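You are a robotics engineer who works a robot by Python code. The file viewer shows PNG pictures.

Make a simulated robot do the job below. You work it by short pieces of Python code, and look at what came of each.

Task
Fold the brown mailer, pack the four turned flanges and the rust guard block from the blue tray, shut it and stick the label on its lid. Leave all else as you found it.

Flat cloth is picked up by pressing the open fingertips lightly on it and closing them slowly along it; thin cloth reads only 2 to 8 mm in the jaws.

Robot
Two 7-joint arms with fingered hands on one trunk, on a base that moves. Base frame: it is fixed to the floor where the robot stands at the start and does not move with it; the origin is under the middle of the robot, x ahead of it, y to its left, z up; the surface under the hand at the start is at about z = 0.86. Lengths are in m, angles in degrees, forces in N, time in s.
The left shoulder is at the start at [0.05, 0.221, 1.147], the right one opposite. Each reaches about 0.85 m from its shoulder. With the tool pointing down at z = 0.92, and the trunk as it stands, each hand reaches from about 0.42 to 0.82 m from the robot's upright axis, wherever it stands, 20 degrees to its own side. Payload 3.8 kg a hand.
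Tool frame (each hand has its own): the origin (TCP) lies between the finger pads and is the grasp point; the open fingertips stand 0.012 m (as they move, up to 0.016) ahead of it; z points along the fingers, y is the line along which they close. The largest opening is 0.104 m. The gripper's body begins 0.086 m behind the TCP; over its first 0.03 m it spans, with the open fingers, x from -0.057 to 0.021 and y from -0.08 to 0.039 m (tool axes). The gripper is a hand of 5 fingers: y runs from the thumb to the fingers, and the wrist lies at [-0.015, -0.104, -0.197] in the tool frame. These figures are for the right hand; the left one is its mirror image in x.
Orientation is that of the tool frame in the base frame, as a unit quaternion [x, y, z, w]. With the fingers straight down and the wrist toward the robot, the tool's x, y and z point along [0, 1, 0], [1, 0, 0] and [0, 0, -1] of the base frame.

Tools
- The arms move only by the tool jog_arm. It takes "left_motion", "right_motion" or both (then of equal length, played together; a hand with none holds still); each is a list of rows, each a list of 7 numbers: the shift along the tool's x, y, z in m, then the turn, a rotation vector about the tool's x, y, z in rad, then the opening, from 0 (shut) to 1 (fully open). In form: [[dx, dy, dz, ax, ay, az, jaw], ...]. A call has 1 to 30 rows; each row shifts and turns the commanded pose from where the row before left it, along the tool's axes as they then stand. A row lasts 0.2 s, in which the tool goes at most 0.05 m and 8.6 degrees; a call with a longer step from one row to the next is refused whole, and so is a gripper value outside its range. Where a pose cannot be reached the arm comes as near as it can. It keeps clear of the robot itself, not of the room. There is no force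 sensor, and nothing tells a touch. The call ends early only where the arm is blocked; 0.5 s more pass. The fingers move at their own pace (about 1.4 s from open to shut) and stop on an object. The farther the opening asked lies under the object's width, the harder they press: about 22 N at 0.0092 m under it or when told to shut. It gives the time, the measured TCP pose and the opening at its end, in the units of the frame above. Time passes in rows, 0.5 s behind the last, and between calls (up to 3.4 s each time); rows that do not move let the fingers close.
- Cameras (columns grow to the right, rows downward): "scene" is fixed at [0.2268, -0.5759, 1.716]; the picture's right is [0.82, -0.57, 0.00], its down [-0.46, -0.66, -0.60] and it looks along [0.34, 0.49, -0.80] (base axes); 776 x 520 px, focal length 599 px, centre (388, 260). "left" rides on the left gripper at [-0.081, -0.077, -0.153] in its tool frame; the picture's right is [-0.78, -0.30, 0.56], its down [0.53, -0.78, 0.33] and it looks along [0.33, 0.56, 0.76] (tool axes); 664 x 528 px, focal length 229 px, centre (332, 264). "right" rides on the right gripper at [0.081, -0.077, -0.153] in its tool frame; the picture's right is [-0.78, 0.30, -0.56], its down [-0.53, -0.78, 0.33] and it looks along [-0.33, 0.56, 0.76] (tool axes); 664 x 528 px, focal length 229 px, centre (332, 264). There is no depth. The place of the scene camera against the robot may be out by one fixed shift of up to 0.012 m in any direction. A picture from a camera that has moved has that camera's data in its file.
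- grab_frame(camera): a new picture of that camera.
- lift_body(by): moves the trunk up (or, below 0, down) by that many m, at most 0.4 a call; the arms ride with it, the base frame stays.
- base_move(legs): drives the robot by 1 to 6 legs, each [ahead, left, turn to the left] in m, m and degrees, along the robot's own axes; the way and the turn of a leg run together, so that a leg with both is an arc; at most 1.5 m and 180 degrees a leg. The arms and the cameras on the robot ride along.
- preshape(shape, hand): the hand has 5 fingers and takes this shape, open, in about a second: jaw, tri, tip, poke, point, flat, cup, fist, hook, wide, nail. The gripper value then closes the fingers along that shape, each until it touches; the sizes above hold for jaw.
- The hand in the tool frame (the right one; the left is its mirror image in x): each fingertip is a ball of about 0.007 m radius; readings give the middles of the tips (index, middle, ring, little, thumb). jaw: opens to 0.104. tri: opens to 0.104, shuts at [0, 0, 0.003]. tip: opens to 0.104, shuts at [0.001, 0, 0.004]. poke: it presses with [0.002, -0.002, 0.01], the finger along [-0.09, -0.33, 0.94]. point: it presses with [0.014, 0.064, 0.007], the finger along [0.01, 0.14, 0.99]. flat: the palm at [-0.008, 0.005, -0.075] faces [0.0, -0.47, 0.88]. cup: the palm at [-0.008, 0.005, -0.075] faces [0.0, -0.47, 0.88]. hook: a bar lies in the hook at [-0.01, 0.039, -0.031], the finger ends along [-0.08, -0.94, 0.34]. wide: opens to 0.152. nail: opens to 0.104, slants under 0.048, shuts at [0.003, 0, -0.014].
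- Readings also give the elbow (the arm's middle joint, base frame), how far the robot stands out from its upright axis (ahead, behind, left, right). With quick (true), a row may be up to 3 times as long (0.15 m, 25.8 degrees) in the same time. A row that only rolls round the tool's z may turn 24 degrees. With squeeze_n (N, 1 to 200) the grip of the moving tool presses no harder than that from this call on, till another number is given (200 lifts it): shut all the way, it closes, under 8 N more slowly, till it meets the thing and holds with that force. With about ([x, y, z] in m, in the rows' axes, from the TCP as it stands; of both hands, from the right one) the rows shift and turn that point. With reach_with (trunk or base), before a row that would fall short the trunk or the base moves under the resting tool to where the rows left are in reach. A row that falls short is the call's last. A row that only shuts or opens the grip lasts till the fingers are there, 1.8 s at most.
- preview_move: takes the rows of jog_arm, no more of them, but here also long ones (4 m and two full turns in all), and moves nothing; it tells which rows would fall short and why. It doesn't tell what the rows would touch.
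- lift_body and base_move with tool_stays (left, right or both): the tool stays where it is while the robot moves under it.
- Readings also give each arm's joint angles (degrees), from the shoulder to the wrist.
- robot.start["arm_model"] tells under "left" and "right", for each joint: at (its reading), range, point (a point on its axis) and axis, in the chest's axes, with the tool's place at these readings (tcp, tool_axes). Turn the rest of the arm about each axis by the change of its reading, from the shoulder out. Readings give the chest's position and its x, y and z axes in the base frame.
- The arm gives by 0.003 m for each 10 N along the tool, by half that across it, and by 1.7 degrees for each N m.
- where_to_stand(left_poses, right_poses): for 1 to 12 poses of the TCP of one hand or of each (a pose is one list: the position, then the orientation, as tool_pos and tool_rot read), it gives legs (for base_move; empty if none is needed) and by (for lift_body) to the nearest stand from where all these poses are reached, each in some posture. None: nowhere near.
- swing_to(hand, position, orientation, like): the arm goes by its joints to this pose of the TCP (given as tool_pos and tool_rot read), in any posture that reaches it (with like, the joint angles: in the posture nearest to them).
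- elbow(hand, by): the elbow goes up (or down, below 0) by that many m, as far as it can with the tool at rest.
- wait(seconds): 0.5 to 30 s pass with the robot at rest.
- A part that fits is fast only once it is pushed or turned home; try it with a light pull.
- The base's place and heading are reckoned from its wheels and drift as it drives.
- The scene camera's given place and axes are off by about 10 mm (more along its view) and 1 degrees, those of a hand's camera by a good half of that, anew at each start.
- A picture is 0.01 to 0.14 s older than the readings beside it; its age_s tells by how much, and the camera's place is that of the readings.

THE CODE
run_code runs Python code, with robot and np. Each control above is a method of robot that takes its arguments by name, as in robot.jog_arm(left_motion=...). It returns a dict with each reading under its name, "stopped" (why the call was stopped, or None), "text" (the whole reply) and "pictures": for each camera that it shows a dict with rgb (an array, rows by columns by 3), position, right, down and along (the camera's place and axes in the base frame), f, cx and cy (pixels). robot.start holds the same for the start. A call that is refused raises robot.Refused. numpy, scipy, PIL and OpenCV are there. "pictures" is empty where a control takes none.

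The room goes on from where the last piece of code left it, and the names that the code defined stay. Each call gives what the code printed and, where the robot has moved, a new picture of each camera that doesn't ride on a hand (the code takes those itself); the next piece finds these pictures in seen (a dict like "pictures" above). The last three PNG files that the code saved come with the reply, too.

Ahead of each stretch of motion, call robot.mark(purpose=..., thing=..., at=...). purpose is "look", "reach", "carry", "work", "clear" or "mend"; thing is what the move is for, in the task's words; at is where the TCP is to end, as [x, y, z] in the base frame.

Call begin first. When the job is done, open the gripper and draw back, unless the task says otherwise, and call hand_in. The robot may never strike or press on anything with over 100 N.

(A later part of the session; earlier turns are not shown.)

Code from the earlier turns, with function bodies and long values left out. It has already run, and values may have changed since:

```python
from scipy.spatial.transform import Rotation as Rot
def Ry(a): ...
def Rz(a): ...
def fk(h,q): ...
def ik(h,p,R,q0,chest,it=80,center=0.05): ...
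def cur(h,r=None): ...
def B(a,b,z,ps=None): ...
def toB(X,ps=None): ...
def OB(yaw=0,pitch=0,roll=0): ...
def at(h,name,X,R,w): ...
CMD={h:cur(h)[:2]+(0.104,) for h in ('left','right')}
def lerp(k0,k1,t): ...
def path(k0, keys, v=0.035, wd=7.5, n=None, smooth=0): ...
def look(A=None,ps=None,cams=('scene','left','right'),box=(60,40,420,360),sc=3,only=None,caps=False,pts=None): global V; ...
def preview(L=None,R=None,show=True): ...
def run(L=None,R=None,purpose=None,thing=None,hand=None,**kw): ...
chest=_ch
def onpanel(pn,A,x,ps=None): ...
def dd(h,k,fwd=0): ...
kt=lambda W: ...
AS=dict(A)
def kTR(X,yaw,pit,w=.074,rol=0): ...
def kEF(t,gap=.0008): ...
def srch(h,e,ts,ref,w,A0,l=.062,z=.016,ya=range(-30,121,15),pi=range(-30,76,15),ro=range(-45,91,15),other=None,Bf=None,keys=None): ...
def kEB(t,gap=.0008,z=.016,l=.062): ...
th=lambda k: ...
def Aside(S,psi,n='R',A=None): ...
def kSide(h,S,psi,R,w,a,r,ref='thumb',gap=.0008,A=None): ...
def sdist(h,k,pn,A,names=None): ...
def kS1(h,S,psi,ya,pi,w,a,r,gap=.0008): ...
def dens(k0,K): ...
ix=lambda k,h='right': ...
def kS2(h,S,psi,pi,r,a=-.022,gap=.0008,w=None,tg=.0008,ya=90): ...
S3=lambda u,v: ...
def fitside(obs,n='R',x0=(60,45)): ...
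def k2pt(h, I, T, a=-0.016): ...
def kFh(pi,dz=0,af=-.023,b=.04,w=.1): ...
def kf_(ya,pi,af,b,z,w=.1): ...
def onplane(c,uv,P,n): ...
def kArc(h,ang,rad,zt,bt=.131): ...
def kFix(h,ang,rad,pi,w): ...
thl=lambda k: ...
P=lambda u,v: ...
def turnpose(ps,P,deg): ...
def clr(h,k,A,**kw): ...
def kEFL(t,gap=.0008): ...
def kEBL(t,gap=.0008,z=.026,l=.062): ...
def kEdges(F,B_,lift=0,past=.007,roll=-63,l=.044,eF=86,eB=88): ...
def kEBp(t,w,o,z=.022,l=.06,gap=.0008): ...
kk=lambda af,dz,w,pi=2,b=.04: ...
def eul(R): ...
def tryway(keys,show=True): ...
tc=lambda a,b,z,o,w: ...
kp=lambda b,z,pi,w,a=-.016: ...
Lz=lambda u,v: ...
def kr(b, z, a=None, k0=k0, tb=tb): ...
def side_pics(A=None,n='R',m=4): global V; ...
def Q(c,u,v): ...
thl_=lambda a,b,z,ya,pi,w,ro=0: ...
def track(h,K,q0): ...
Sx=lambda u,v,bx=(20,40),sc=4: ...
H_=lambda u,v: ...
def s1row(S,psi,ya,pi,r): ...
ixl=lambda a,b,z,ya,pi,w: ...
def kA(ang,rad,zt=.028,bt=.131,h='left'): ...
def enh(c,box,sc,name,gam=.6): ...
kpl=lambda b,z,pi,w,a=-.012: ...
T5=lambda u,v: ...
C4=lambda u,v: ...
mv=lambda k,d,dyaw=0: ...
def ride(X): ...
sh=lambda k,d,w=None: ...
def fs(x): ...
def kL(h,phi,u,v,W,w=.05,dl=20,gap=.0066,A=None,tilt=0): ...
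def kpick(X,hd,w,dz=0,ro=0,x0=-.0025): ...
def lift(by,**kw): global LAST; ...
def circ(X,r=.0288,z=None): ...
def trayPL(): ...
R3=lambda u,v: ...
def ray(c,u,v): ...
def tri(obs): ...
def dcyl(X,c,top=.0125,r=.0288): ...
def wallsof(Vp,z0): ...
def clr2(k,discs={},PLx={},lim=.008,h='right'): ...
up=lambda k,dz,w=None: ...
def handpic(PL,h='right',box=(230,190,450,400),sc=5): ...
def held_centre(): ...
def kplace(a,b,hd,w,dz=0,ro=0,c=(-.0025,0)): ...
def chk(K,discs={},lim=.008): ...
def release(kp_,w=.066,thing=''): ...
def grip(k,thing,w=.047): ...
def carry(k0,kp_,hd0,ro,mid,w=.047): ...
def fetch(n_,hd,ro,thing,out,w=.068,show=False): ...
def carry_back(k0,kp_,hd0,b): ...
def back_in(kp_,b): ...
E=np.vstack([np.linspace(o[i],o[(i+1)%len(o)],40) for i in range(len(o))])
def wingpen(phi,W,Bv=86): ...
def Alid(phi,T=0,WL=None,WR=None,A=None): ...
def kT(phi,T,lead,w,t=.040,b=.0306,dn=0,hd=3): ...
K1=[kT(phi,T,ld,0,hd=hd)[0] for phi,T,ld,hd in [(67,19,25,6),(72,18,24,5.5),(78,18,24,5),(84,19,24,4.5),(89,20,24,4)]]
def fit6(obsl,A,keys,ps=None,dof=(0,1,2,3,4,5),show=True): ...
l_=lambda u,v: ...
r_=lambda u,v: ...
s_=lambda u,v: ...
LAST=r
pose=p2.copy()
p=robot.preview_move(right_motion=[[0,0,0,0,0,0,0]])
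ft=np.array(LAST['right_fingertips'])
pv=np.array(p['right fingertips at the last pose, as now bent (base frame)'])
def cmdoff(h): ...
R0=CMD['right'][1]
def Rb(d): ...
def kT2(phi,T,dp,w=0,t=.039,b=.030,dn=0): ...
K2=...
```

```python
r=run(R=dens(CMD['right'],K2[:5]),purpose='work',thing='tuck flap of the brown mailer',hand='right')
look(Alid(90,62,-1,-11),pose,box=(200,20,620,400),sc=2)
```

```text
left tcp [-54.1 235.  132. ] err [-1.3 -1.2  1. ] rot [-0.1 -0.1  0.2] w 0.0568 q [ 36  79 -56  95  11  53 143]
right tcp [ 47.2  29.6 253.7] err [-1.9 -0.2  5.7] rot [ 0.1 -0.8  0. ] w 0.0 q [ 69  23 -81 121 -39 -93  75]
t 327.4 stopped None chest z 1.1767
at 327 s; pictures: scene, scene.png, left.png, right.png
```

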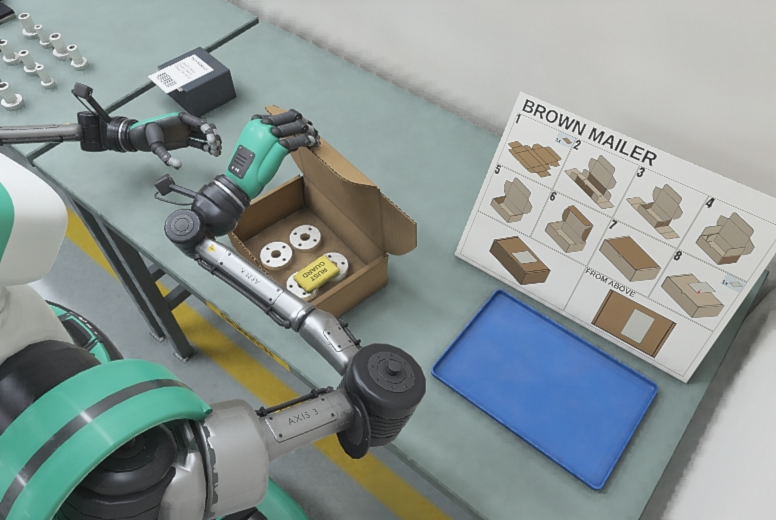

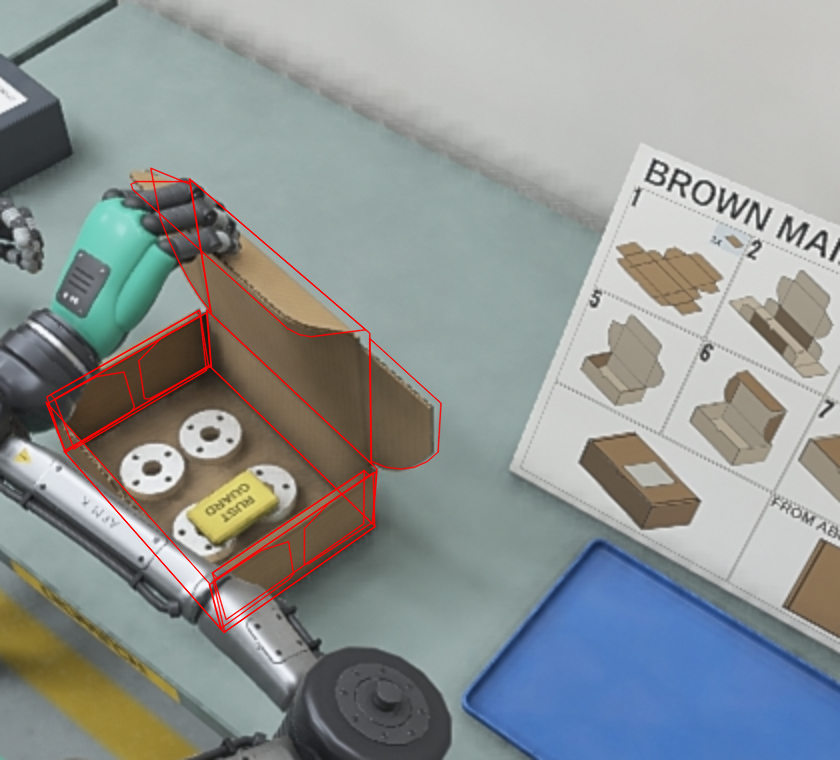

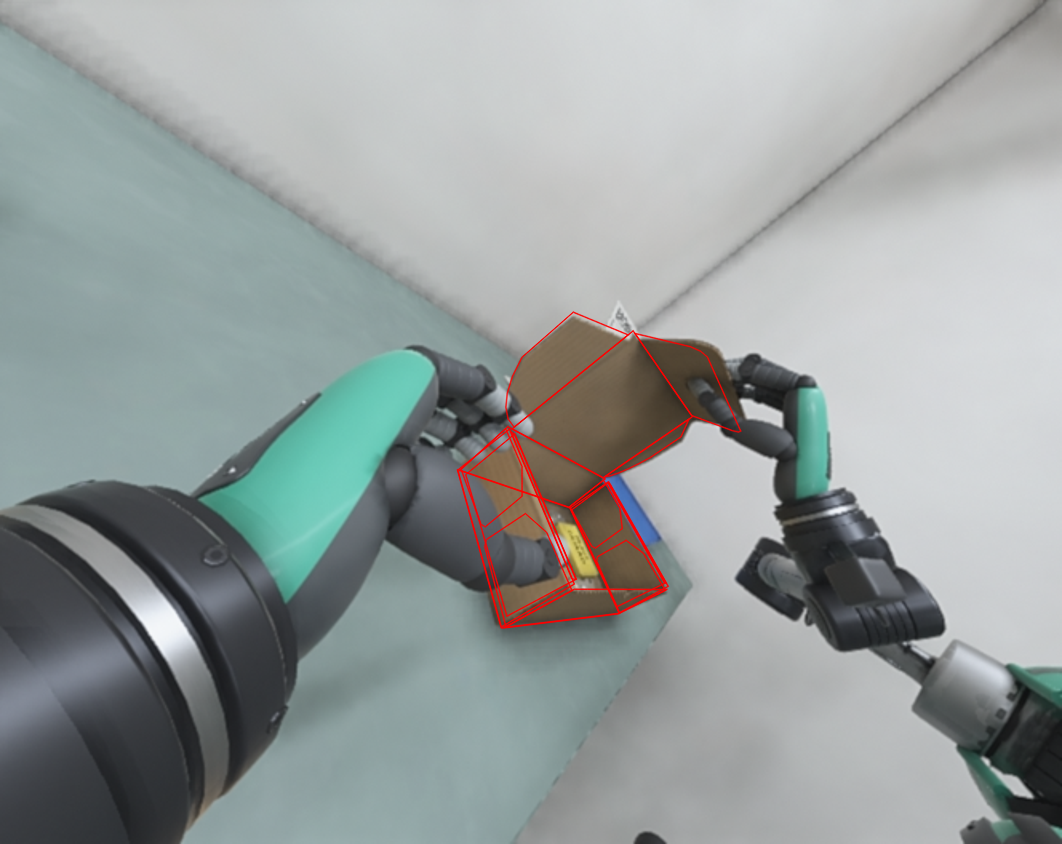

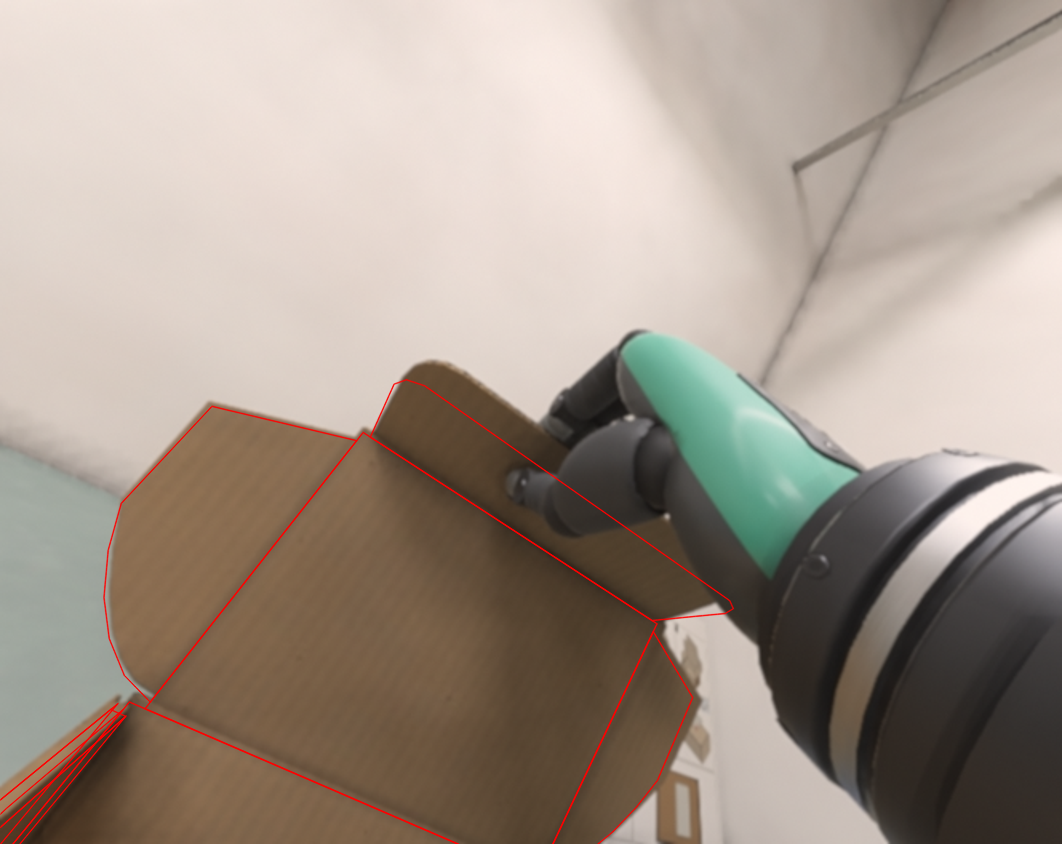

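```python
K3=[sh(k,(0,0,-.001*d)) for k,d in zip(K2[5:],(1,2,3,4,4))]
r=run(R=dens(CMD['right'],K3),purpose='work',thing='tuck flap of the brown mailer',hand='right')
look(Alid(90,90,-1,-11),pose,box=(200,20,620,400),sc=2)
```

```text
left tcp [-53.8 235.  132. ] err [-1.  -1.2  1. ] rot [-0.1 -0.1  0.2] w 0.0568 q [ 36  79 -56  95  10  53 143]
right tcp [ 42.9  27.4 226.3] err [-1.4 -2.4  6.2] rot [ 0.3 -1.1 -0.4] w 0.0003 q [ 67  24 -93 112 -63 -93  86]
t 328.7 stopped None chest z 1.1772
at 329 s; pictures: scene, scene.png, left.png, right.png
```

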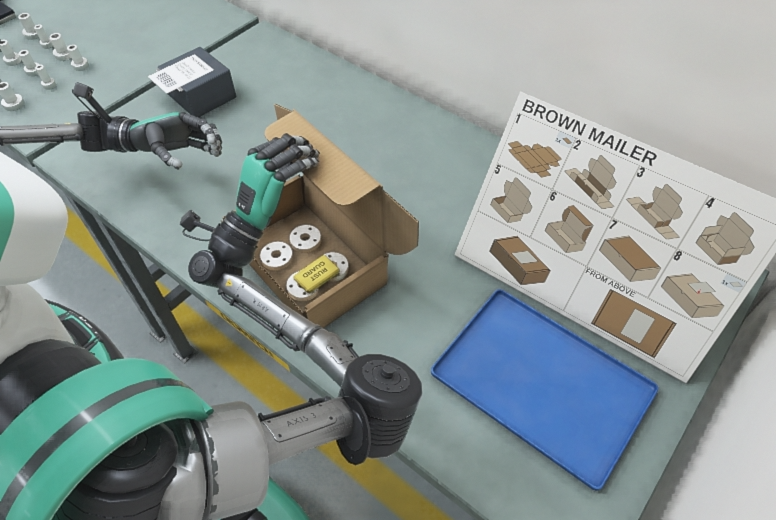

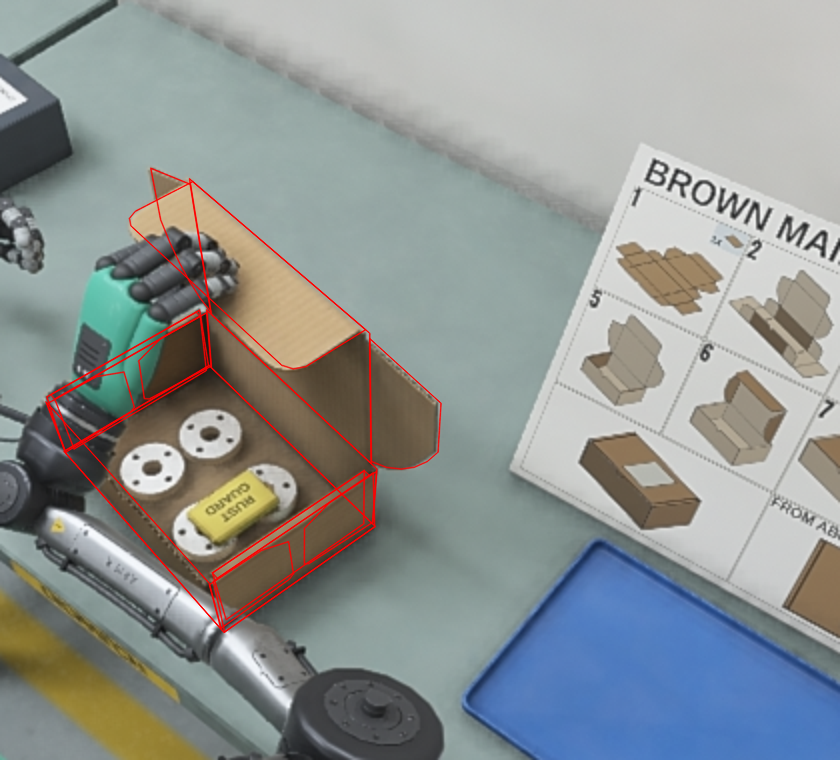

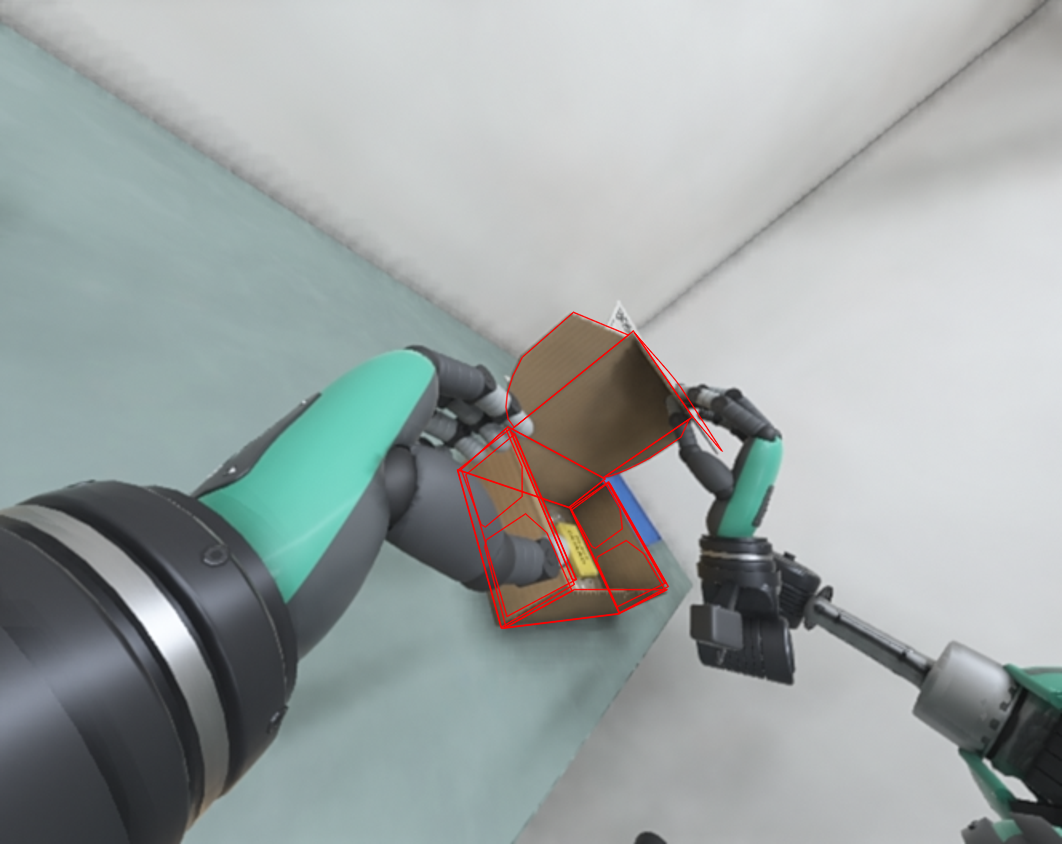

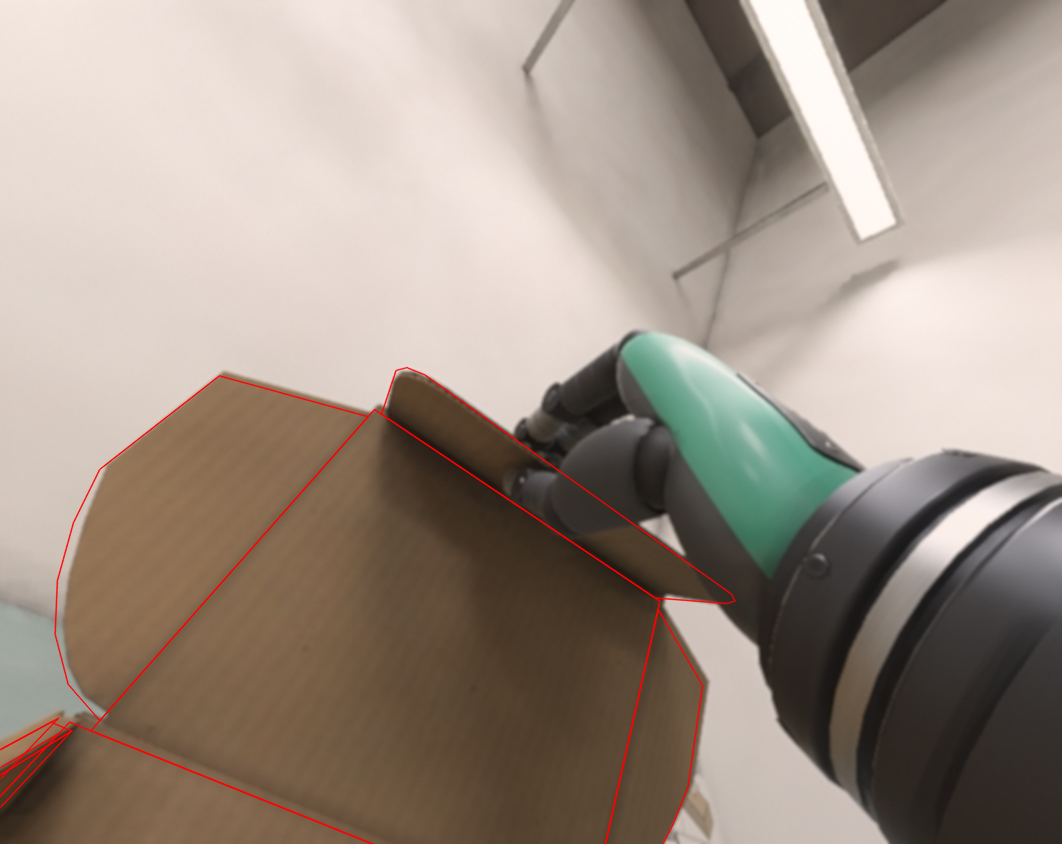

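```python
AS['T']=92; AS['WL']=-1; AS['WR']=-11; AS['LID']=180-AS['B']-90
print('wingpen'); 
for phi in (90,82,78,74,70): print(phi,[wingpen(phi,W) for W in (0,20,40,55,70,80,85,88,90,93)])
print(np.round(E*1000))
for dl in (0,10,20):
  for W in (-8,20,50,88):
    k,A=kL('left',90,.065,.050,W,w=.057,dl=dl); A['WL']=max(W,-1)
    print(dl,W,np.round(toB(k[0])*1000),'dd',round(dd('left',k),3),clr('left',k,A))
```

```text
wingpen
90 [np.float64(5.5), np.float64(2.9), np.float64(2.5), np.float64(3.5), np.float64(2.9), np.float64(2.9), np.float64(3.3), np.float64(3.6), np.float64(3.9), np.float64(4.3)]
82 [np.float64(4.8), np.float64(2.0), np.float64(1.6), np.float64(1.7), np.float64(1.1), np.float64(1.3), np.float64(1.9), np.float64(2.3), np.float64(2.7), np.float64(3.2)]
78 [np.float64(4.4), np.float64(1.6), np.float64(1.0), np.float64(0.8), np.float64(0.2), np.float64(0.5), np.float64(1.3), np.float64(1.9), np.float64(2.3), np.float64(2.9)]
74 [np.float64(4.0), np.float64(1.1), np.float64(0.4), np.float64(-0.1), np.float64(-0.6), np.float64(-0.5), np.float64(0.7), np.float64(1.6), np.float64(2.1), np.float64(2.7)]
70 [np.float64(3.6), np.float64(0.7), np.float64(-0.3), np.float64(-1.0), np.float64(-1.6), np.float64(-1.1), np.float64(0.4), np.float64(1.4), np.float64(2.1), np.float64(2.7)]
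[[  3.   0.]
 [  3.   0.]
 [  3.   1.]
 [  3.   1.]
 [  4.   2.]
 [  4.   2.]
 [  4.   2.]
 [  4.   3.]
 [  4.   3.]
 [  4.   4.]
 [  4.   4.]
 [  4.   5.]
 [  5.   5.]
 [  5.   5.]
 [  5.   6.]
 [  5.   6.]
 [  5.   7.]
 [  5.   7.]
 [  5.   7.]
 [  5.   8.]
 [  6.   8.]
 [  6.   9.]
 [  6.   9.]
 [  6.   9.]
 [  6.  10.]
 [  6.  10.]
 [  6.  11.]
 [  6.  11.]
 [  7.  11.]
 [  7.  12.]
 [  7.  12.]
 [  7.  13.]
 [  7.  13.]
 [  7.  14.]
 [  7.  14.]
 [  7.  14.]
 [  8.  15.]
 [  8.  15.]
 [  8.  16.]
 [  8.  16.]
 [  8.  16.]
 [  8.  16.]
 [  9.  17.]
 [  9.  17.]
 [  9.  18.]
 [  9.  18.]
 [ 10.  18.]
 [ 10.  19.]
 [ 10.  19.]
 [ 10.  19.]
 [ 11.  20.]
 [ 11.  20.]
 [ 11.  21.]
 [ 11.  21.]
 [ 12.  21.]
 [ 12.  22.]
 [ 12.  22.]
 [ 12.  23.]
 [ 13.  23.]
 [ 13.  23.]
 [ 13.  24.]
 [ 13.  24.]
 [ 14.  24.]
 [ 14.  25.]
 [ 14.  25.]
 [ 14.  26.]
 [ 15.  26.]
 [ 15.  26.]
 [ 15.  27.]
 [ 15.  27.]
 [ 16.  28.]
 [ 16.  28.]
 [ 16.  28.]
 [ 16.  29.]
 [ 17.  29.]
 [ 17.  29.]
 [ 17.  30.]
 [ 17.  30.]
 [ 18.  31.]
 [ 18.  31.]
 [ 18.  31.]
 [ 18.  31.]
 [ 19.  32.]
 [ 19.  32.]
 [ 19.  32.]
 [ 20.  33.]
 [ 20.  33.]
 [ 20.  33.]
 [ 21.  34.]
 [ 21.  34.]
 [ 21.  34.]
 [ 22.  35.]
 [ 22.  35.]
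 [ 22.  35.]
 [ 23.  36.]
 [ 23.  36.]
 [ 23.  36.]
 [ 24.  37.]
 [ 24.  37.]
 [ 24.  37.]
 [ 25.  38.]
 [ 25.  38.]
 [ 25.  38.]
 [ 26.  39.]
 [ 26.  39.]
 [ 26.  39.]
 [ 27.  40.]
 [ 27.  40.]
 [ 27.  40.]
 [ 28.  41.]
 [ 28.  41.]
 [ 28.  41.]
 [ 29.  42.]
 [ 29.  42.]
 [ 29.  42.]
 [ 30.  43.]
 [ 30.  43.]
 [ 30.  43.]
 [ 31.  44.]
 [ 31.  44.]
 [ 31.  44.]
 [ 31.  44.]
 [ 32.  45.]
 [ 32.  45.]
 [ 33.  45.]
 [ 33.  46.]
 [ 34.  46.]
 [ 34.  46.]
 [ 34.  46.]
 [ 35.  47.]
 [ 35.  47.]
 [ 36.  47.]
 [ 36.  48.]
 [ 37.  48.]
 [ 37.  48.]
 [ 38.  49.]
 [ 38.  49.]
 [ 38.  49.]
 [ 39.  50.]
 [ 39.  50.]
 [ 40.  50.]
 [ 40.  50.]
 [ 41.  51.]
 [ 41.  51.]
 [ 41.  51.]
 [ 42.  52.]
 [ 42.  52.]
 [ 43.  52.]
 [ 43.  53.]
 [ 44.  53.]
 [ 44.  53.]
 [ 45.  54.]
 [ 45.  54.]
 [ 45.  54.]
 [ 46.  54.]
 [ 46.  55.]
 [ 47.  55.]
 [ 47.  55.]
 [ 48.  56.]
 [ 48.  56.]
 [ 48.  56.]
 [ 48.  56.]
 [ 49.  56.]
 [ 49.  57.]
 [ 50.  57.]
 [ 50.  57.]
 [ 51.  57.]
 [ 51.  58.]
 [ 52.  58.]
 [ 52.  58.]
 [ 53.  58.]
 [ 53.  59.]
 [ 54.  59.]
 [ 54.  59.]
 [ 55.  59.]
 [ 55.  60.]
 [ 56.  60.]
 [ 56.  60.]
 [ 57.  60.]
 [ 57.  61.]
 [ 58.  61.]
 [ 58.  61.]
 [ 59.  61.]
 [ 59.  62.]
 [ 60.  62.]
 [ 60.  62.]
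 [ 61.  62.]
 [ 61.  63.]
 [ 62.  63.]
 [ 62.  63.]
 [ 63.  63.]
 [ 63.  64.]
 [ 64.  64.]
 [ 64.  64.]
 [ 65.  64.]
 [ 65.  64.]
 [ 66.  65.]
 [ 66.  65.]
 [ 67.  65.]
 [ 67.  65.]
 [ 67.  65.]
 [ 69.  65.]
 [ 70.  65.]
 [ 71.  65.]
 [ 73.  65.]
 [ 74.  65.]
 [ 76.  65.]
 [ 77.  65.]
 [ 79.  65.]
 [ 80.  65.]
 [ 82.  65.]
 [ 83.  65.]
 [ 85.  65.]
 [ 86.  65.]
 [ 87.  65.]
 [ 89.  65.]
 [ 90.  65.]
 [ 92.  65.]
 [ 93.  65.]
 [ 95.  65.]
 [ 96.  65.]
 [ 98.  65.]
 [ 99.  65.]
 [101.  65.]
 [102.  65.]
 [104.  65.]
 [105.  65.]
 [106.  65.]
 [108.  65.]
 [109.  65.]
 [111.  65.]
 [112.  65.]
 [114.  65.]
 [115.  65.]
 [117.  65.]
 [118.  65.]
 [120.  65.]
 [121.  65.]
 [122.  65.]
 [124.  65.]
 [124.  65.]
 [125.  64.]
 [125.  62.]
 [126.  60.]
 [126.  59.]
 [127.  57.]
 [128.  55.]
 [128.  54.]
 [129.  52.]
 [129.  50.]
 [130.  49.]
 [131.  47.]
 [131.  45.]
 [132.  44.]
 [133.  42.]
 [133.  40.]
 [134.  39.]
 [134.  37.]
 [135.  35.]
 [136.  34.]
 [136.  32.]
 [137.  30.]
 [138.  29.]
 [138.  27.]
 [139.  25.]
 [139.  23.]
 [140.  22.]
 [141.  20.]
 [141.  18.]
 [142.  17.]
 [142.  15.]
 [143.  13.]
 [144.  12.]
 [144.  10.]
 [145.   8.]
 [146.   7.]
 [146.   5.]
 [147.   3.]
 [147.   2.]
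 [148.   0.]
 [148.   0.]
 [144.   0.]
 [141.   0.]
 [137.   0.]
 [133.   0.]
 [129.   0.]
 [126.   0.]
 [122.   0.]
 [118.   0.]
 [115.   0.]
 [111.   0.]
 [107.   0.]
 [103.   0.]
 [100.   0.]
 [ 96.   0.]
 [ 92.   0.]
 [ 89.   0.]
 [ 85.   0.]
 [ 81.   0.]
 [ 77.   0.]
 [ 74.   0.]
 [ 70.   0.]
 [ 66.   0.]
 [ 62.   0.]
 [ 59.   0.]
 [ 55.   0.]
 [ 51.   0.]
 [ 48.   0.]
 [ 44.   0.]
 [ 40.   0.]
 [ 36.   0.]
 [ 33.   0.]
 [ 29.   0.]
 [ 25.   0.]
 [ 22.   0.]
 [ 18.   0.]
 [ 14.   0.]
 [ 10.   0.]
 [  7.   0.]
 [  3.   0.]]
0 -8 [135. 163. 139.] dd 0.57 WL:thumb1,4
0 20 [110. 164. 139.] dd 0.55 WL:thumb3,0
0 50 [ 87. 152. 139.] dd 0.525 WL:thumb3,0
0 88 [ 72. 123. 139.] dd 0.501 WL:thumb3,0
10 -8 [135. 157. 139.] dd 0.604 WL:thumb3,6
10 20 [110. 158. 139.] dd 0.584 WL:thumb3,0
10 50 [ 87. 146. 139.] dd 0.559 WL:thumb3,0
10 88 [ 71. 117. 139.] dd 0.535 WL:thumb3,0
20 -8 [133. 151. 139.] dd 0.637 WL:thumb3,6
20 20 [109. 152. 139.] dd 0.616 WL:thumb3,0
20 50 [ 86. 140. 139.] dd 0.592 WL:thumb3,0
20 88 [ 70. 111. 139.] dd 0.567 LID:index3,9 WL:thumb3,0
at 329 s; pictures: none, as the robot has not moved
```

```python
print(eul(CMD['left'][1]), np.round(Rz(-pose[3])@CMD['left'][1],2))
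def kw_(h,W,dl,phi=90,u=.070,v=.050,w=.057,**kw): return kL(h,phi,u,v,W,w=w,dl=dl,**kw)[0]
k2=kw_('left',-14,3); k1=sh(k2,(-.004,.052,0)); 
KA=path(CMD['left'],[k1,k2],v=.032,smooth=1)
KS=[kw_('left',W,dl) for W,dl in ((-2,3),(12,4),(27,5),(42,6),(56,7),(69,8),(80,9),(87,10))]
KL=KA+KS
q=np.array(LAST['left_joint angles'],float)
for i,k in enumerate(KL):
    A=dict(AS); 
    if i>=len(KA): A['WL']=max(-1,(-2,12,27,42,56,69,80,87)[i-len(KA)])
    print(np.round(toB(k[0])*1000),round(dd('left',k),3),clr('left',k,A,other=cur('right'),q=q))
preview(L=dens(CMD['left'],KL))
```

```text
[  1.   5. -89.] [[ 0.08  1.    0.02]
 [ 0.02  0.02 -1.  ]
 [-1.    0.08 -0.02]]
[-24. 232. 133.] 0.484 q[47, 74, -64, 89, 7, 53, 147] 
[  5. 229. 135.] 0.503 q[58, 70, -74, 83, 8, 54, 149] 
[ 34. 225. 137.] 0.523 q[68, 65, -83, 77, 10, 55, 150] 
[ 63. 221. 139.] 0.544 q[75, 59, -91, 69, 13, 57, 151] 
[ 92. 217. 141.] 0.566 q[80, 52, -97, 61, 16, 60, 152] 
[119. 206. 143.] 0.584 q[82, 45, -101, 52, 18, 62, 154] 
[138. 189. 144.] 0.593 q[83, 40, -102, 47, 19, 62, 155] WL:thumb3,11
[140. 160. 144.] 0.583 q[84, 40, -104, 52, 21, 57, 153] WL:thumb1,10
[130. 162. 144.] 0.575 q[85, 43, -105, 56, 22, 57, 152] WL:thumb1,0
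[117. 162. 144.] 0.568 q[85, 45, -106, 59, 22, 57, 151] WL:thumb3,0
[105. 159. 144.] 0.559 q[86, 47, -106, 63, 22, 56, 150] WL:thumb3,0
[ 93. 152. 144.] 0.55 q[86, 49, -106, 67, 22, 55, 150] WL:thumb3,0
[ 84. 144. 144.] 0.543 q[86, 50, -106, 70, 21, 54, 149] WL:thumb3,0
[ 77. 134. 144.] 0.537 q[87, 50, -107, 72, 21, 54, 148] WL:thumb3,0
[ 73. 124. 144.] 0.533 q[87, 50, -107, 73, 21, 53, 148] WL:thumb3,0
[ 72. 118. 144.] 0.533 q[87, 49, -107, 73, 21, 54, 148] WL:thumb3,0
preview(16 rows): every row is in reach
at 329 s; pictures: scene
```

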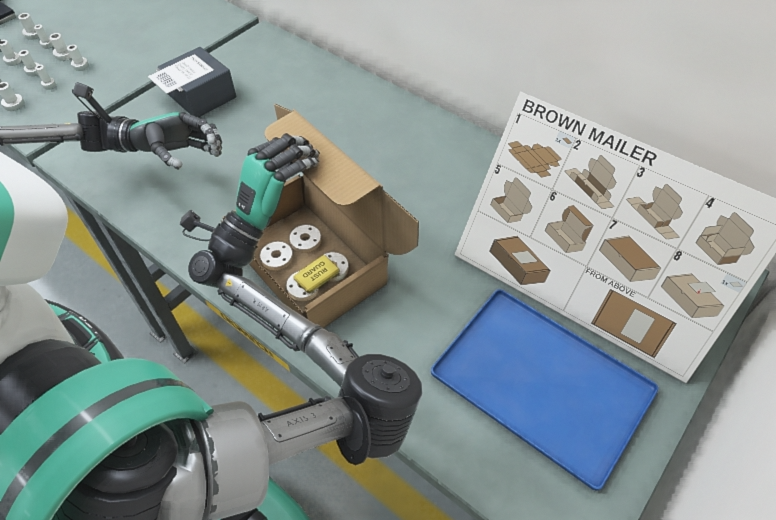

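```python
r=run(L=dens(CMD['left'],KL),purpose='work',thing='left wing of the brown mailer lid',hand='left')
look(Alid(90,92,85,-11),pose,box=(160,40,460,360),sc=3)
```

```text
left tcp [ 72.3 116.5 144.9] err [ 0.7 -1.1  0.9] rot [ 0.3 -0.   0. ] w 0.0635 q [ 60  48 -65  74 -14  52 168]
right tcp [ 44.   29.  224.1] err [-0.2 -0.8  4. ] rot [ 0.3 -1.   0. ] w 0.0003 q [ 67  24 -93 112 -63 -93  86]
t 332.4 stopped None chest z 1.1772
at 332 s; pictures: scene, scene.png, left.png, right.png
```

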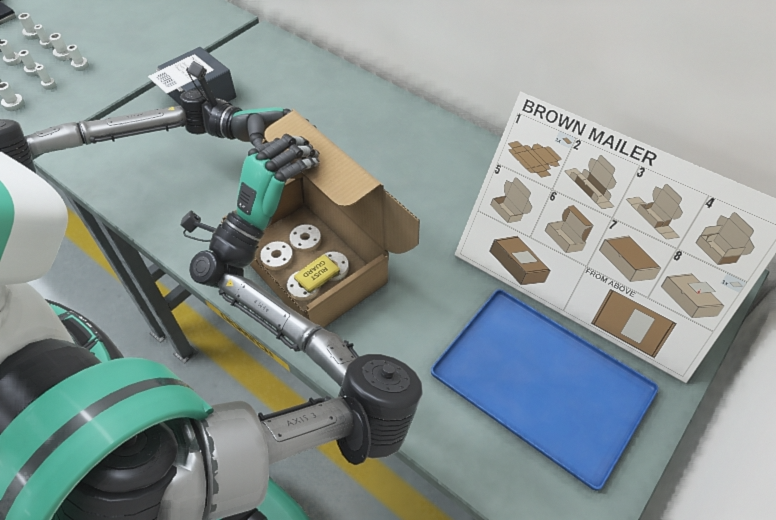

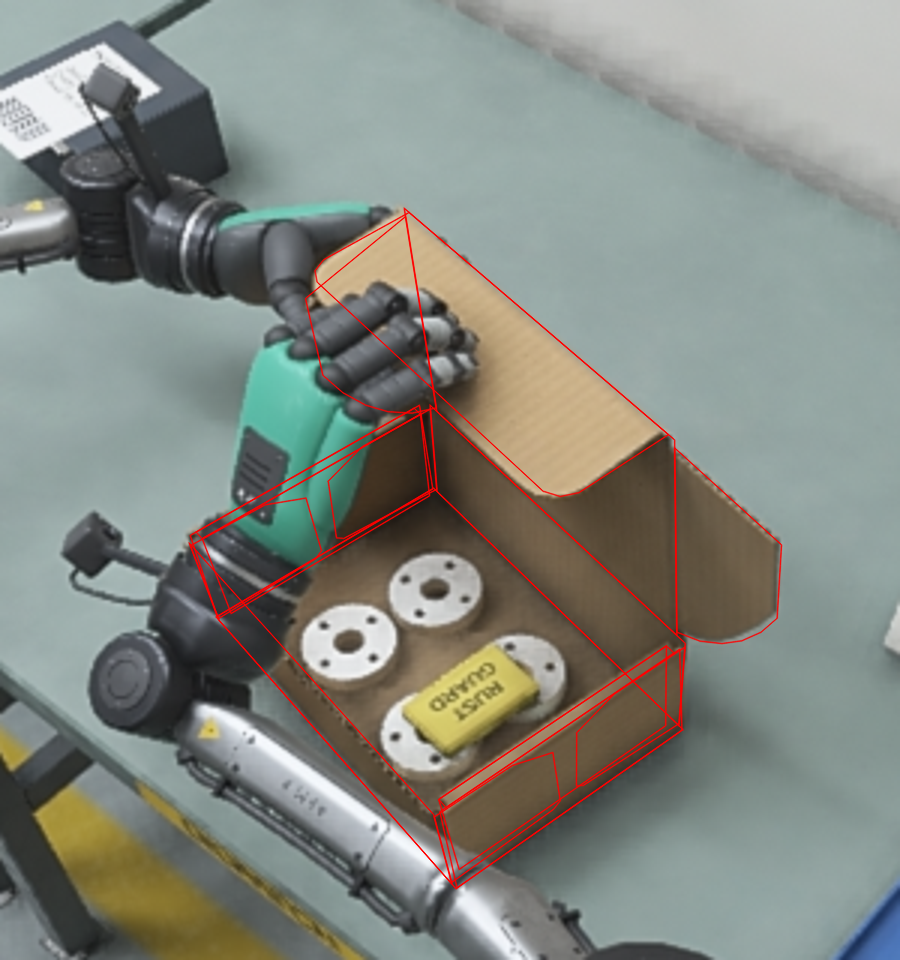

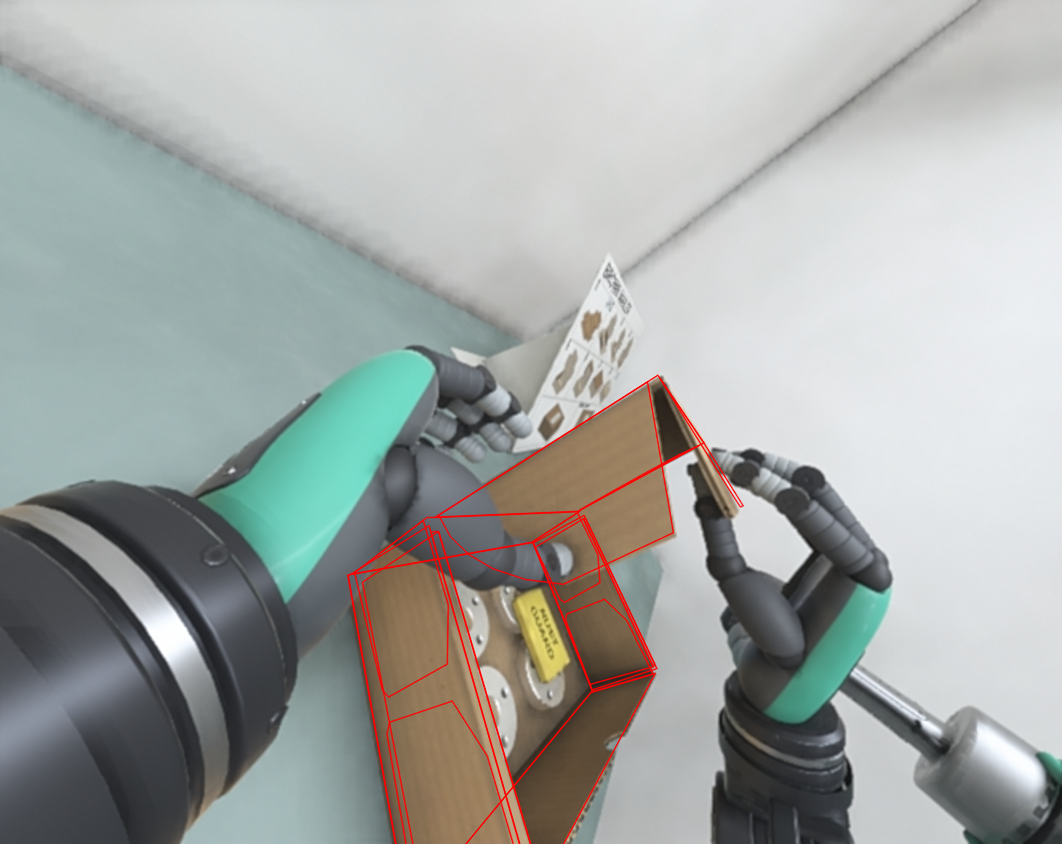

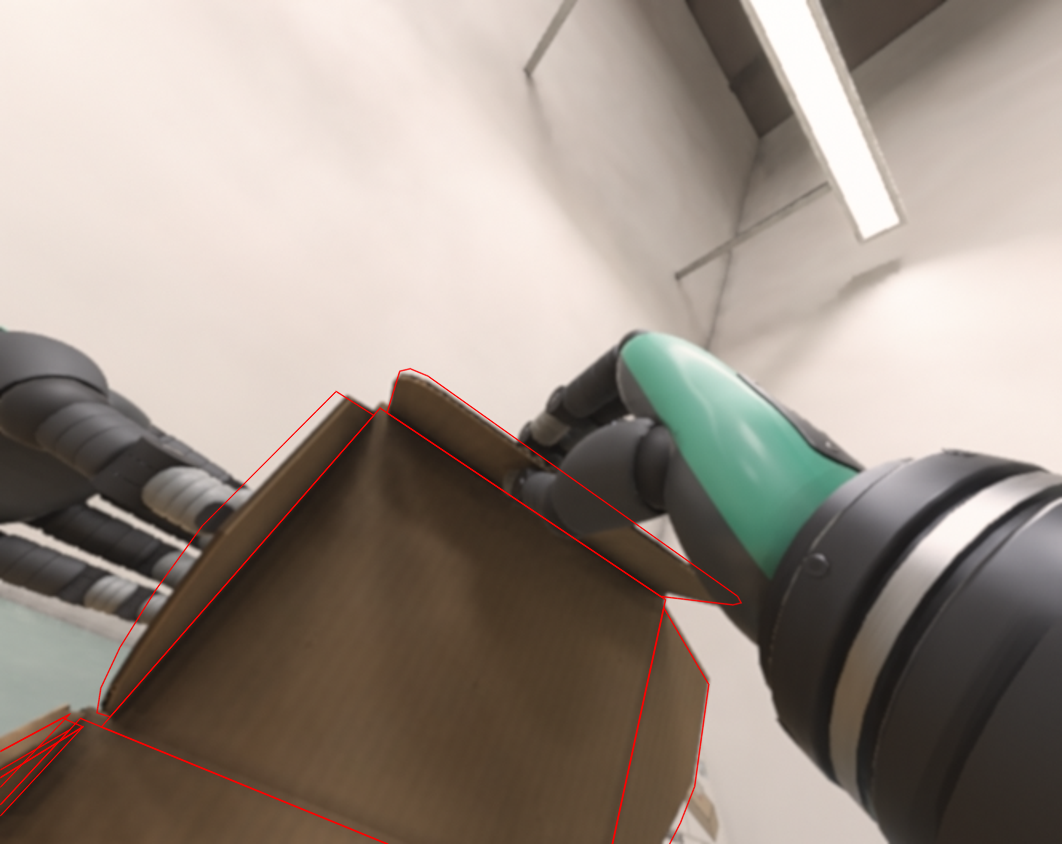

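```python
print(LAST['left_fingertips'])
Arest=Alid(83,57,52,-11)
def kTL(phi,T,pitch,w,t=.032,b=-.025,dn=0,hd=-3):
    A=Alid(phi,T); X=onpanel('T',A,(t,b,dn)); R=OB(hd,pitch); return (X-R@np.array([0,-.001,.003]),R,w)
# right
ra=[CMD['right'],sh(kT2(89,86,37),(0,0,-.001)),kT2(86,71,32),kT2(84,59,27)]
ra+= [kT2(84,59,27,w=.022,t=.042),kT2(84,59,27,w=.04,t=.062),kT2(84,59,28,w=.05,t=.092,b=.022)]
kr2=kw_('right',-22,3); kr1=sh(kr2,(-.055,-.058,.006))
def mid(k0,k1,f,X): k=lerp(k0,k1,f); return (B(*X),k[1],.057)
rb=path(ra[-1],[mid(ra[-1],kr1,.35,(-.045,-.10,.255)),mid(ra[-1],kr1,.7,(-.005,-.205,.195)),kr1],v=.04,wd=8,smooth=1)
KR=ra+rb
# left
la=[kw_('left',W,dl) for W,dl in ((74,9),(58,7),(44,5))]
kl1=kTL(83,57,68,.034,t=.098)
lb=path(la[-1],[mid(la[-1],kl1,.08,(.07,.19,.16)),mid(la[-1],kl1,.4,(-.02,.20,.22)),mid(la[-1],kl1,.75,(-.04,.09,.265)),kl1],n=len(KR)-len(la),smooth=1)
KL=la+lb
qL=np.array(LAST['left_joint angles'],float); qR=np.array(LAST['right_joint angles'],float)
for i,(kl,kr) in enumerate(zip(KL,KR)):
    A=Arest if i>=3 else Alid((90,89,86)[i],(95,86,71)[i],(74,58,52)[i],-11)
    print(i,np.round(toB(kl[0])*1000),clr('left',kl,A,other=kr,q=qL),'|',np.round(toB(kr[0])*1000),clr('right',kr,A,q=qR))
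preview(L=KL,R=KR)
```

```text
[[-0.0065, 0.0353, 0.004], [0.011, 0.0372, 0.004], [0.0276, 0.0359, -0.0001], [0.0426, 0.0392, -0.0116], [-0.0002, -0.0412, 0.0044]]
0 [ 75. 129. 144.] q[72, 51, -83, 72, 2, 52, 159] WL:thumb3,0 | [ 44.  30. 220.] q[55, 23, -82, 112, -70, -83, 82] T:index3,-5
1 [ 82. 142. 144.] q[79, 51, -94, 71, 11, 53, 154] WL:thumb3,0 | [ 41.  30. 230.] q[48, 21, -74, 115, -70, -78, 76] T:thumb1,-2
2 [ 91. 152. 144.] q[82, 50, -100, 69, 17, 53, 151] WL:thumb3,10 | [ 35.  30. 239.] q[42, 18, -67, 119, -67, -75, 68] T:thumb3,-1
3 [ 78. 175. 154.] q[86, 56, -102, 75, 17, 50, 148]  | [ 32.  30. 245.] q[38, 15, -62, 121, -62, -73, 61] T:thumb3,-2
4 [ 63. 186. 164.] q[88, 63, -103, 83, 16, 45, 144]  | [ 29.  30. 246.] q[36, 13, -61, 122, -64, -71, 59] T:thumb3,9
5 [ 48. 192. 175.] q[89, 69, -101, 91, 14, 39, 141]  | [ 11.  30. 255.] q[33, 11, -60, 124, -66, -71, 56] 
6 [ 32. 194. 185.] q[89, 75, -99, 99, 12, 33, 138]  | [-16.  22. 267.] q[29, 10, -61, 129, -69, -71, 51] 
7 [ 16. 196. 196.] q[88, 81, -96, 106, 9, 27, 136]  | [-22.  -3. 265.] q[24, 13, -57, 137, -63, -69, 53] 
8 [  1. 196. 206.] q[85, 86, -91, 113, 8, 22, 133]  | [-28. -28. 262.] q[19, 17, -52, 144, -56, -67, 55] 
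9 [ -8. 188. 215.] q[81, 89, -86, 120, 10, 15, 126]  | [-34. -53. 260.] q[18, 19, -48, 144, -52, -66, 62] UNREACH 25mm 2deg 
10 [-17. 180. 224.] q[77, 92, -81, 126, 22, 8, 110]  | [-37. -77. 256.] q[20, 27, -46, 144, -45, -65, 73] UNREACH 50mm 4deg 
11 [-25. 170. 232.] q[98, 94, -101, 132, 74, 3, 54]  | [ -36. -100.  248.] q[22, 44, -42, 144, -35, -58, 93] UNREACH 67mm 4deg 
12 [-29. 152. 240.] q[69, 94, -71, 137, 148, 10, -24]  | [ -35. -123.  241.] q[23, 68, -38, 144, -30, -45, 121] UNREACH 70mm 5deg 
13 [-32. 135. 247.] q[56, 93, -58, 142, 159, 19, -40]  | [ -28. -145.  229.] q[10, 86, -25, 144, -37, -36, 151] UNREACH 54mm 5deg 
14 [-35. 117. 254.] q[77, 89, -79, 144, 164, 26, -51] UNREACH 9mm 1deg  | [ -20. -166.  217.] q[38, 97, -55, 144, -49, -32, 172] UNREACH 34mm 6deg 
15 [-35.  96. 259.] q[75, 82, -77, 144, 164, 35, -59] UNREACH 22mm 2deg  | [  -9. -184.  205.] q[94, 102, -110, 144, -50, -20, 172] UNREACH 15mm 7deg 
16 [-36.  75. 263.] q[62, 73, -65, 144, 164, 44, -71] UNREACH 32mm 2deg  | [   6. -197.  194.] q[132, 112, -144, 140, -18, -6, 147] 
17 [-35.  52. 267.] q[54, 60, -60, 144, 160, 55, -84] UNREACH 36mm 1deg  | [  23. -208.  182.] q[133, 107, -146, 132, 44, 5, 93] 
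18 [-31.  27. 269.] q[57, 50, -67, 144, 153, 67, -92] UNREACH 27mm 1deg  | [  45. -210.  171.] q[97, 94, -115, 123, 58, 19, 92] 
19 [-27.   1. 270.] q[56, 42, -70, 144, 147, 75, -100] UNREACH 11mm 1deg  | [  68. -212.  161.] q[81, 88, -101, 114, 48, 25, 111] 
20 [-23. -25. 271.] q[50, 33, -69, 142, 139, 76, -112]  | [  91. -215.  150.] q[75, 81, -96, 104, 39, 32, 126] 
preview(21 rows): left hand would fall short: row 15, 16, 17, 18, 19, 20, 21 (row 15: joint 4 at its end (1 is at the shoulder); short by 0.012 m and 4.0 degrees; another posture of the arm reaches the last pose; with reach_with the robot looks for a place from which the rows are in reach)
right hand would fall short: row 10, 11, 12, 13, 14, 15, 16, 17, 18, 19, 20, 21 (row 10: joint 4 at its end (1 is at the shoulder); short by 0.025 m and 8.0 degrees; another posture of the arm reaches the last pose; with reach_with the robot looks for a place from which the rows are in reach)
at 332 s; pictures: scene
```

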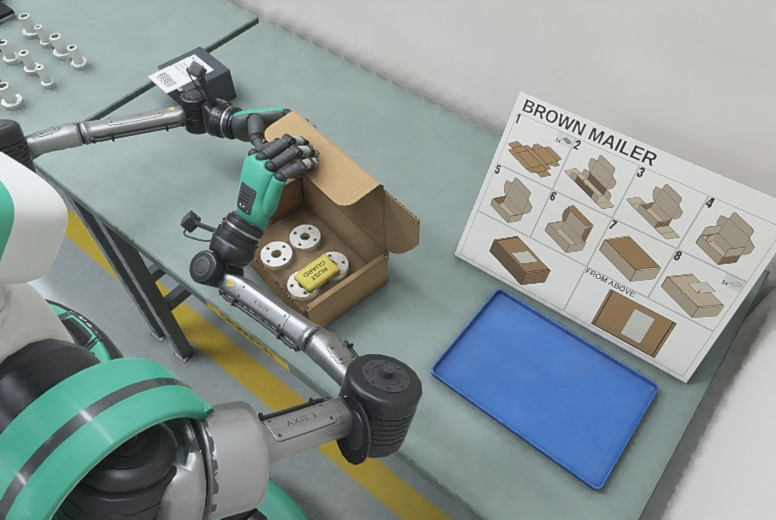

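```python
print(np.degrees(robot.start['arm_model']['left']['rng']) if np.abs(np.array(robot.start['arm_model']['left']['rng'])).max()<7 else robot.start['arm_model']['left']['rng'])
qL0=np.array(LAST['left_joint angles'],float)
def Ra(d): return Rz(pose[3])@Rot.from_rotvec([np.radians(d),0,0]).as_matrix()@Rz(-pose[3])
def sol(h,k,q0,n=12,k0=None):
    k0=k0 or CMD[h]; q=np.array(q0,float)
    for f in np.linspace(0,1,n+1)[1:]:
        kk=lerp(k0,k,f); q,ep,er,Ps=ik(h,kk[0],kk[1],q,chest(),it=30)
    return q.round(),round(ep*1000),round(er)
X=onpanel('T',Arest,(.016,-.01,-.0066)); print(toB(X))
RL=kw_('left',88,0)[1]
for nm,R,w in [('tilt45',Ra(45)@RL,.05),('tilt60',Ra(60)@RL,.05),('tilt75',Ra(75)@RL,.05),('h-90p45',OB(-90,45),0),('h-70p45',OB(-70,45),0),('h-70p30',OB(-70,30),0),('h-45p30',OB(-45,30),.03),('h-45p40',OB(-45,40),.03),('h-45p40r',OB(-45,40,-20),.03)]:
    k=at('left','thumb',X,R,w); print(nm,np.round(Rz(-pose[3])@R[:,2],2),'rot',round(np.degrees(Rot.from_matrix(RL.T@R).magnitude())),sol('left',k,qL0),round(dd('left',k),3),clr('left',k,Arest))
```

```text
[[ -66.  170.]
 [ -23.  147.]
 [-147.  147.]
 [   2.  144.]
 [-164.  164.]
 [-115.  115.]
 [-172.  172.]]
[ 0.0556 -0.01    0.2394]
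tilt45 [ 0.   -0.71 -0.71] rot 45 (array([ 147.,   23., -147.,  100.,   18.,   13.,  170.]), 0, 0) 0.446 LID:thumb3,10 T:thumb3,0
tilt60 [ 0.   -0.5  -0.87] rot 60 (array([ 148.,   19., -147.,   98.,    9.,   12.,  172.]), 13, 9) 0.453 LID:thumb3,10 T:thumb3,0
tilt75 [ 0.   -0.26 -0.97] rot 75 (array([ 147.,   15., -147.,   92.,   -1.,   19.,  172.]), 20, 18) 0.464 LID:thumb3,10 T:thumb3,0
h-90p45 [ 0.   -0.71 -0.71] rot 98 (array([ 91.,  35., -81.,  73., -17.,  64.,  99.]), 0, 0) 0.533 LID:thumb3,10 T:thumb3,0
h-70p45 [ 0.24 -0.66 -0.71] rot 93 (array([ 95.,  48., -88.,  96., -17.,  34., 104.]), 0, 0) 0.46 LID:thumb3,10 T:thumb3,0
h-70p30 [ 0.17 -0.47 -0.87] rot 97 (array([109.,  43., -98.,  93., -30.,  38., 123.]), 0, 0) 0.469 LID:thumb3,10 T:thumb3,0
h-45p30 [ 0.35 -0.35 -0.87] rot 91 (array([ 143.,   34., -134.,  109.,    7.,    2.,  115.]), 0, 0) 0.409 LID:thumb3,10 T:thumb3,0
h-45p40 [ 0.45 -0.45 -0.77] rot 90 (array([ 126.,   46., -119.,  113.,   11.,   -5.,   96.]), 0, 0) 0.391 LID:thumb3,10 T:thumb3,0
h-45p40r [ 0.19 -0.67 -0.72] rot 76 (array([ 110.,   47., -104.,   99.,   -7.,   21.,  118.]), 0, 0) 0.447 LID:thumb3,10 T:thumb3,0
at 332 s; pictures: none, as the robot has not moved
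```

```python
def Rflap(phi,T,lead,tw):  # hand on the tuck: lead about the hinge, tw about the flap's normal
    return OB(0,90-phi+T)@Rot.from_rotvec([0,np.radians(tw),0]).as_matrix()@Rot.from_rotvec([np.radians(-lead),0,0]).as_matrix()
print(eul(Rflap(83,57,5,0)),eul(Rflap(83,57,5,-35)))
def kTL(phi,T,lead,w,t=.038,b=-.02,back=0,tw=-35):
    A=Alid(phi,T); X=onpanel('T',A,(t,b,0)); R=Rflap(phi,T,lead,tw); Rn=Rflap(phi,T,0,tw); return (X-R@np.array([0,-.001,.003])-back*Rn[:,2],R,w)
def fkw(h,q):
    Rc,pc=chest(); p,R,Ps,As=fk(h,q); return Rc@p+pc,Rc@R,Ps@Rc.T+pc
for tw in (-25,-35,-45):
  for back in (0,.06):
    k=kTL(83,57,0,.03,back=back,tw=tw)
    q,ep,er,Ps=ik('left',k[0],k[1],[65,45,-70,120,-20,-35,70],chest()); print(tw,back,np.round(toB(k[0])*1000),q.round(),round(ep*1000),round(er),round(dd('left',k),3),np.round(toB(Ps[3])*1000),clr('left',k,Arest))
for qq in ([45,70,-60,104,0,35,155],[60,60,-70,104,10,35,150]):
  for k in (kr1,kr2,kw_('right',88,10)):
    q,ep,er,Ps=ik('right',k[0],k[1],qq,chest()); print(q.round(),round(ep*1000),round(er),np.round(toB(Ps[3])*1000))
```

```text
[ 0. 69. -0.] [  8.  68. -42.]
-25 0 [ 31. -19. 245.] [ 40.  42. -52. 132. -29. -39.  84.] 0 0 0.306 [-348.  336.  127.] T:thumb1,11
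-25 0.06 [-18.   7. 269.] [ 40.  54. -50. 144. -26. -42.  88.] 1 0 0.25 [-380.  376.  161.] 
-35 0 [ 31. -18. 245.] [ 35.  43. -45. 129. -25. -23.  88.] 0 0 0.322 [-365.  339.  120.] T:palm,8
-35 0.06 [-13.  16. 267.] [ 29.  54. -37. 140. -23. -23.  93.] 0 0 0.272 [-409.  376.  149.] 
-45 0 [ 32. -18. 245.] [ 33.  42. -40. 124. -20.  -8.  89.] 0 0 0.344 [-372.  336.  114.] T:palm,-6
-45 0.06 [ -7.  25. 264.] [ 24.  52. -29. 133. -17.  -6.  92.] 0 0 0.305 [-419.  368.  136.] 
[ 49.  81. -68. 104.  31.  30. 132.] 0 0 [-266. -567.  264.]
[ 69.  67. -86.  93.  36.  26. 129.] 0 0 [-204. -528.  248.]
[ 64.  70. -83. 106.  34.  24. 126.] 0 0 [-222. -540.  246.]
[ 54.  81. -73. 104.  33.  30. 130.] 0 0 [-265. -567.  267.]
[ 71.  67. -88.  93.  37.  27. 128.] 0 0 [-203. -528.  250.]
[ 66.  71. -85. 106.  36.  24. 125.] 0 0 [-220. -540.  249.]
at 332 s; pictures: none, as the robot has not moved
```

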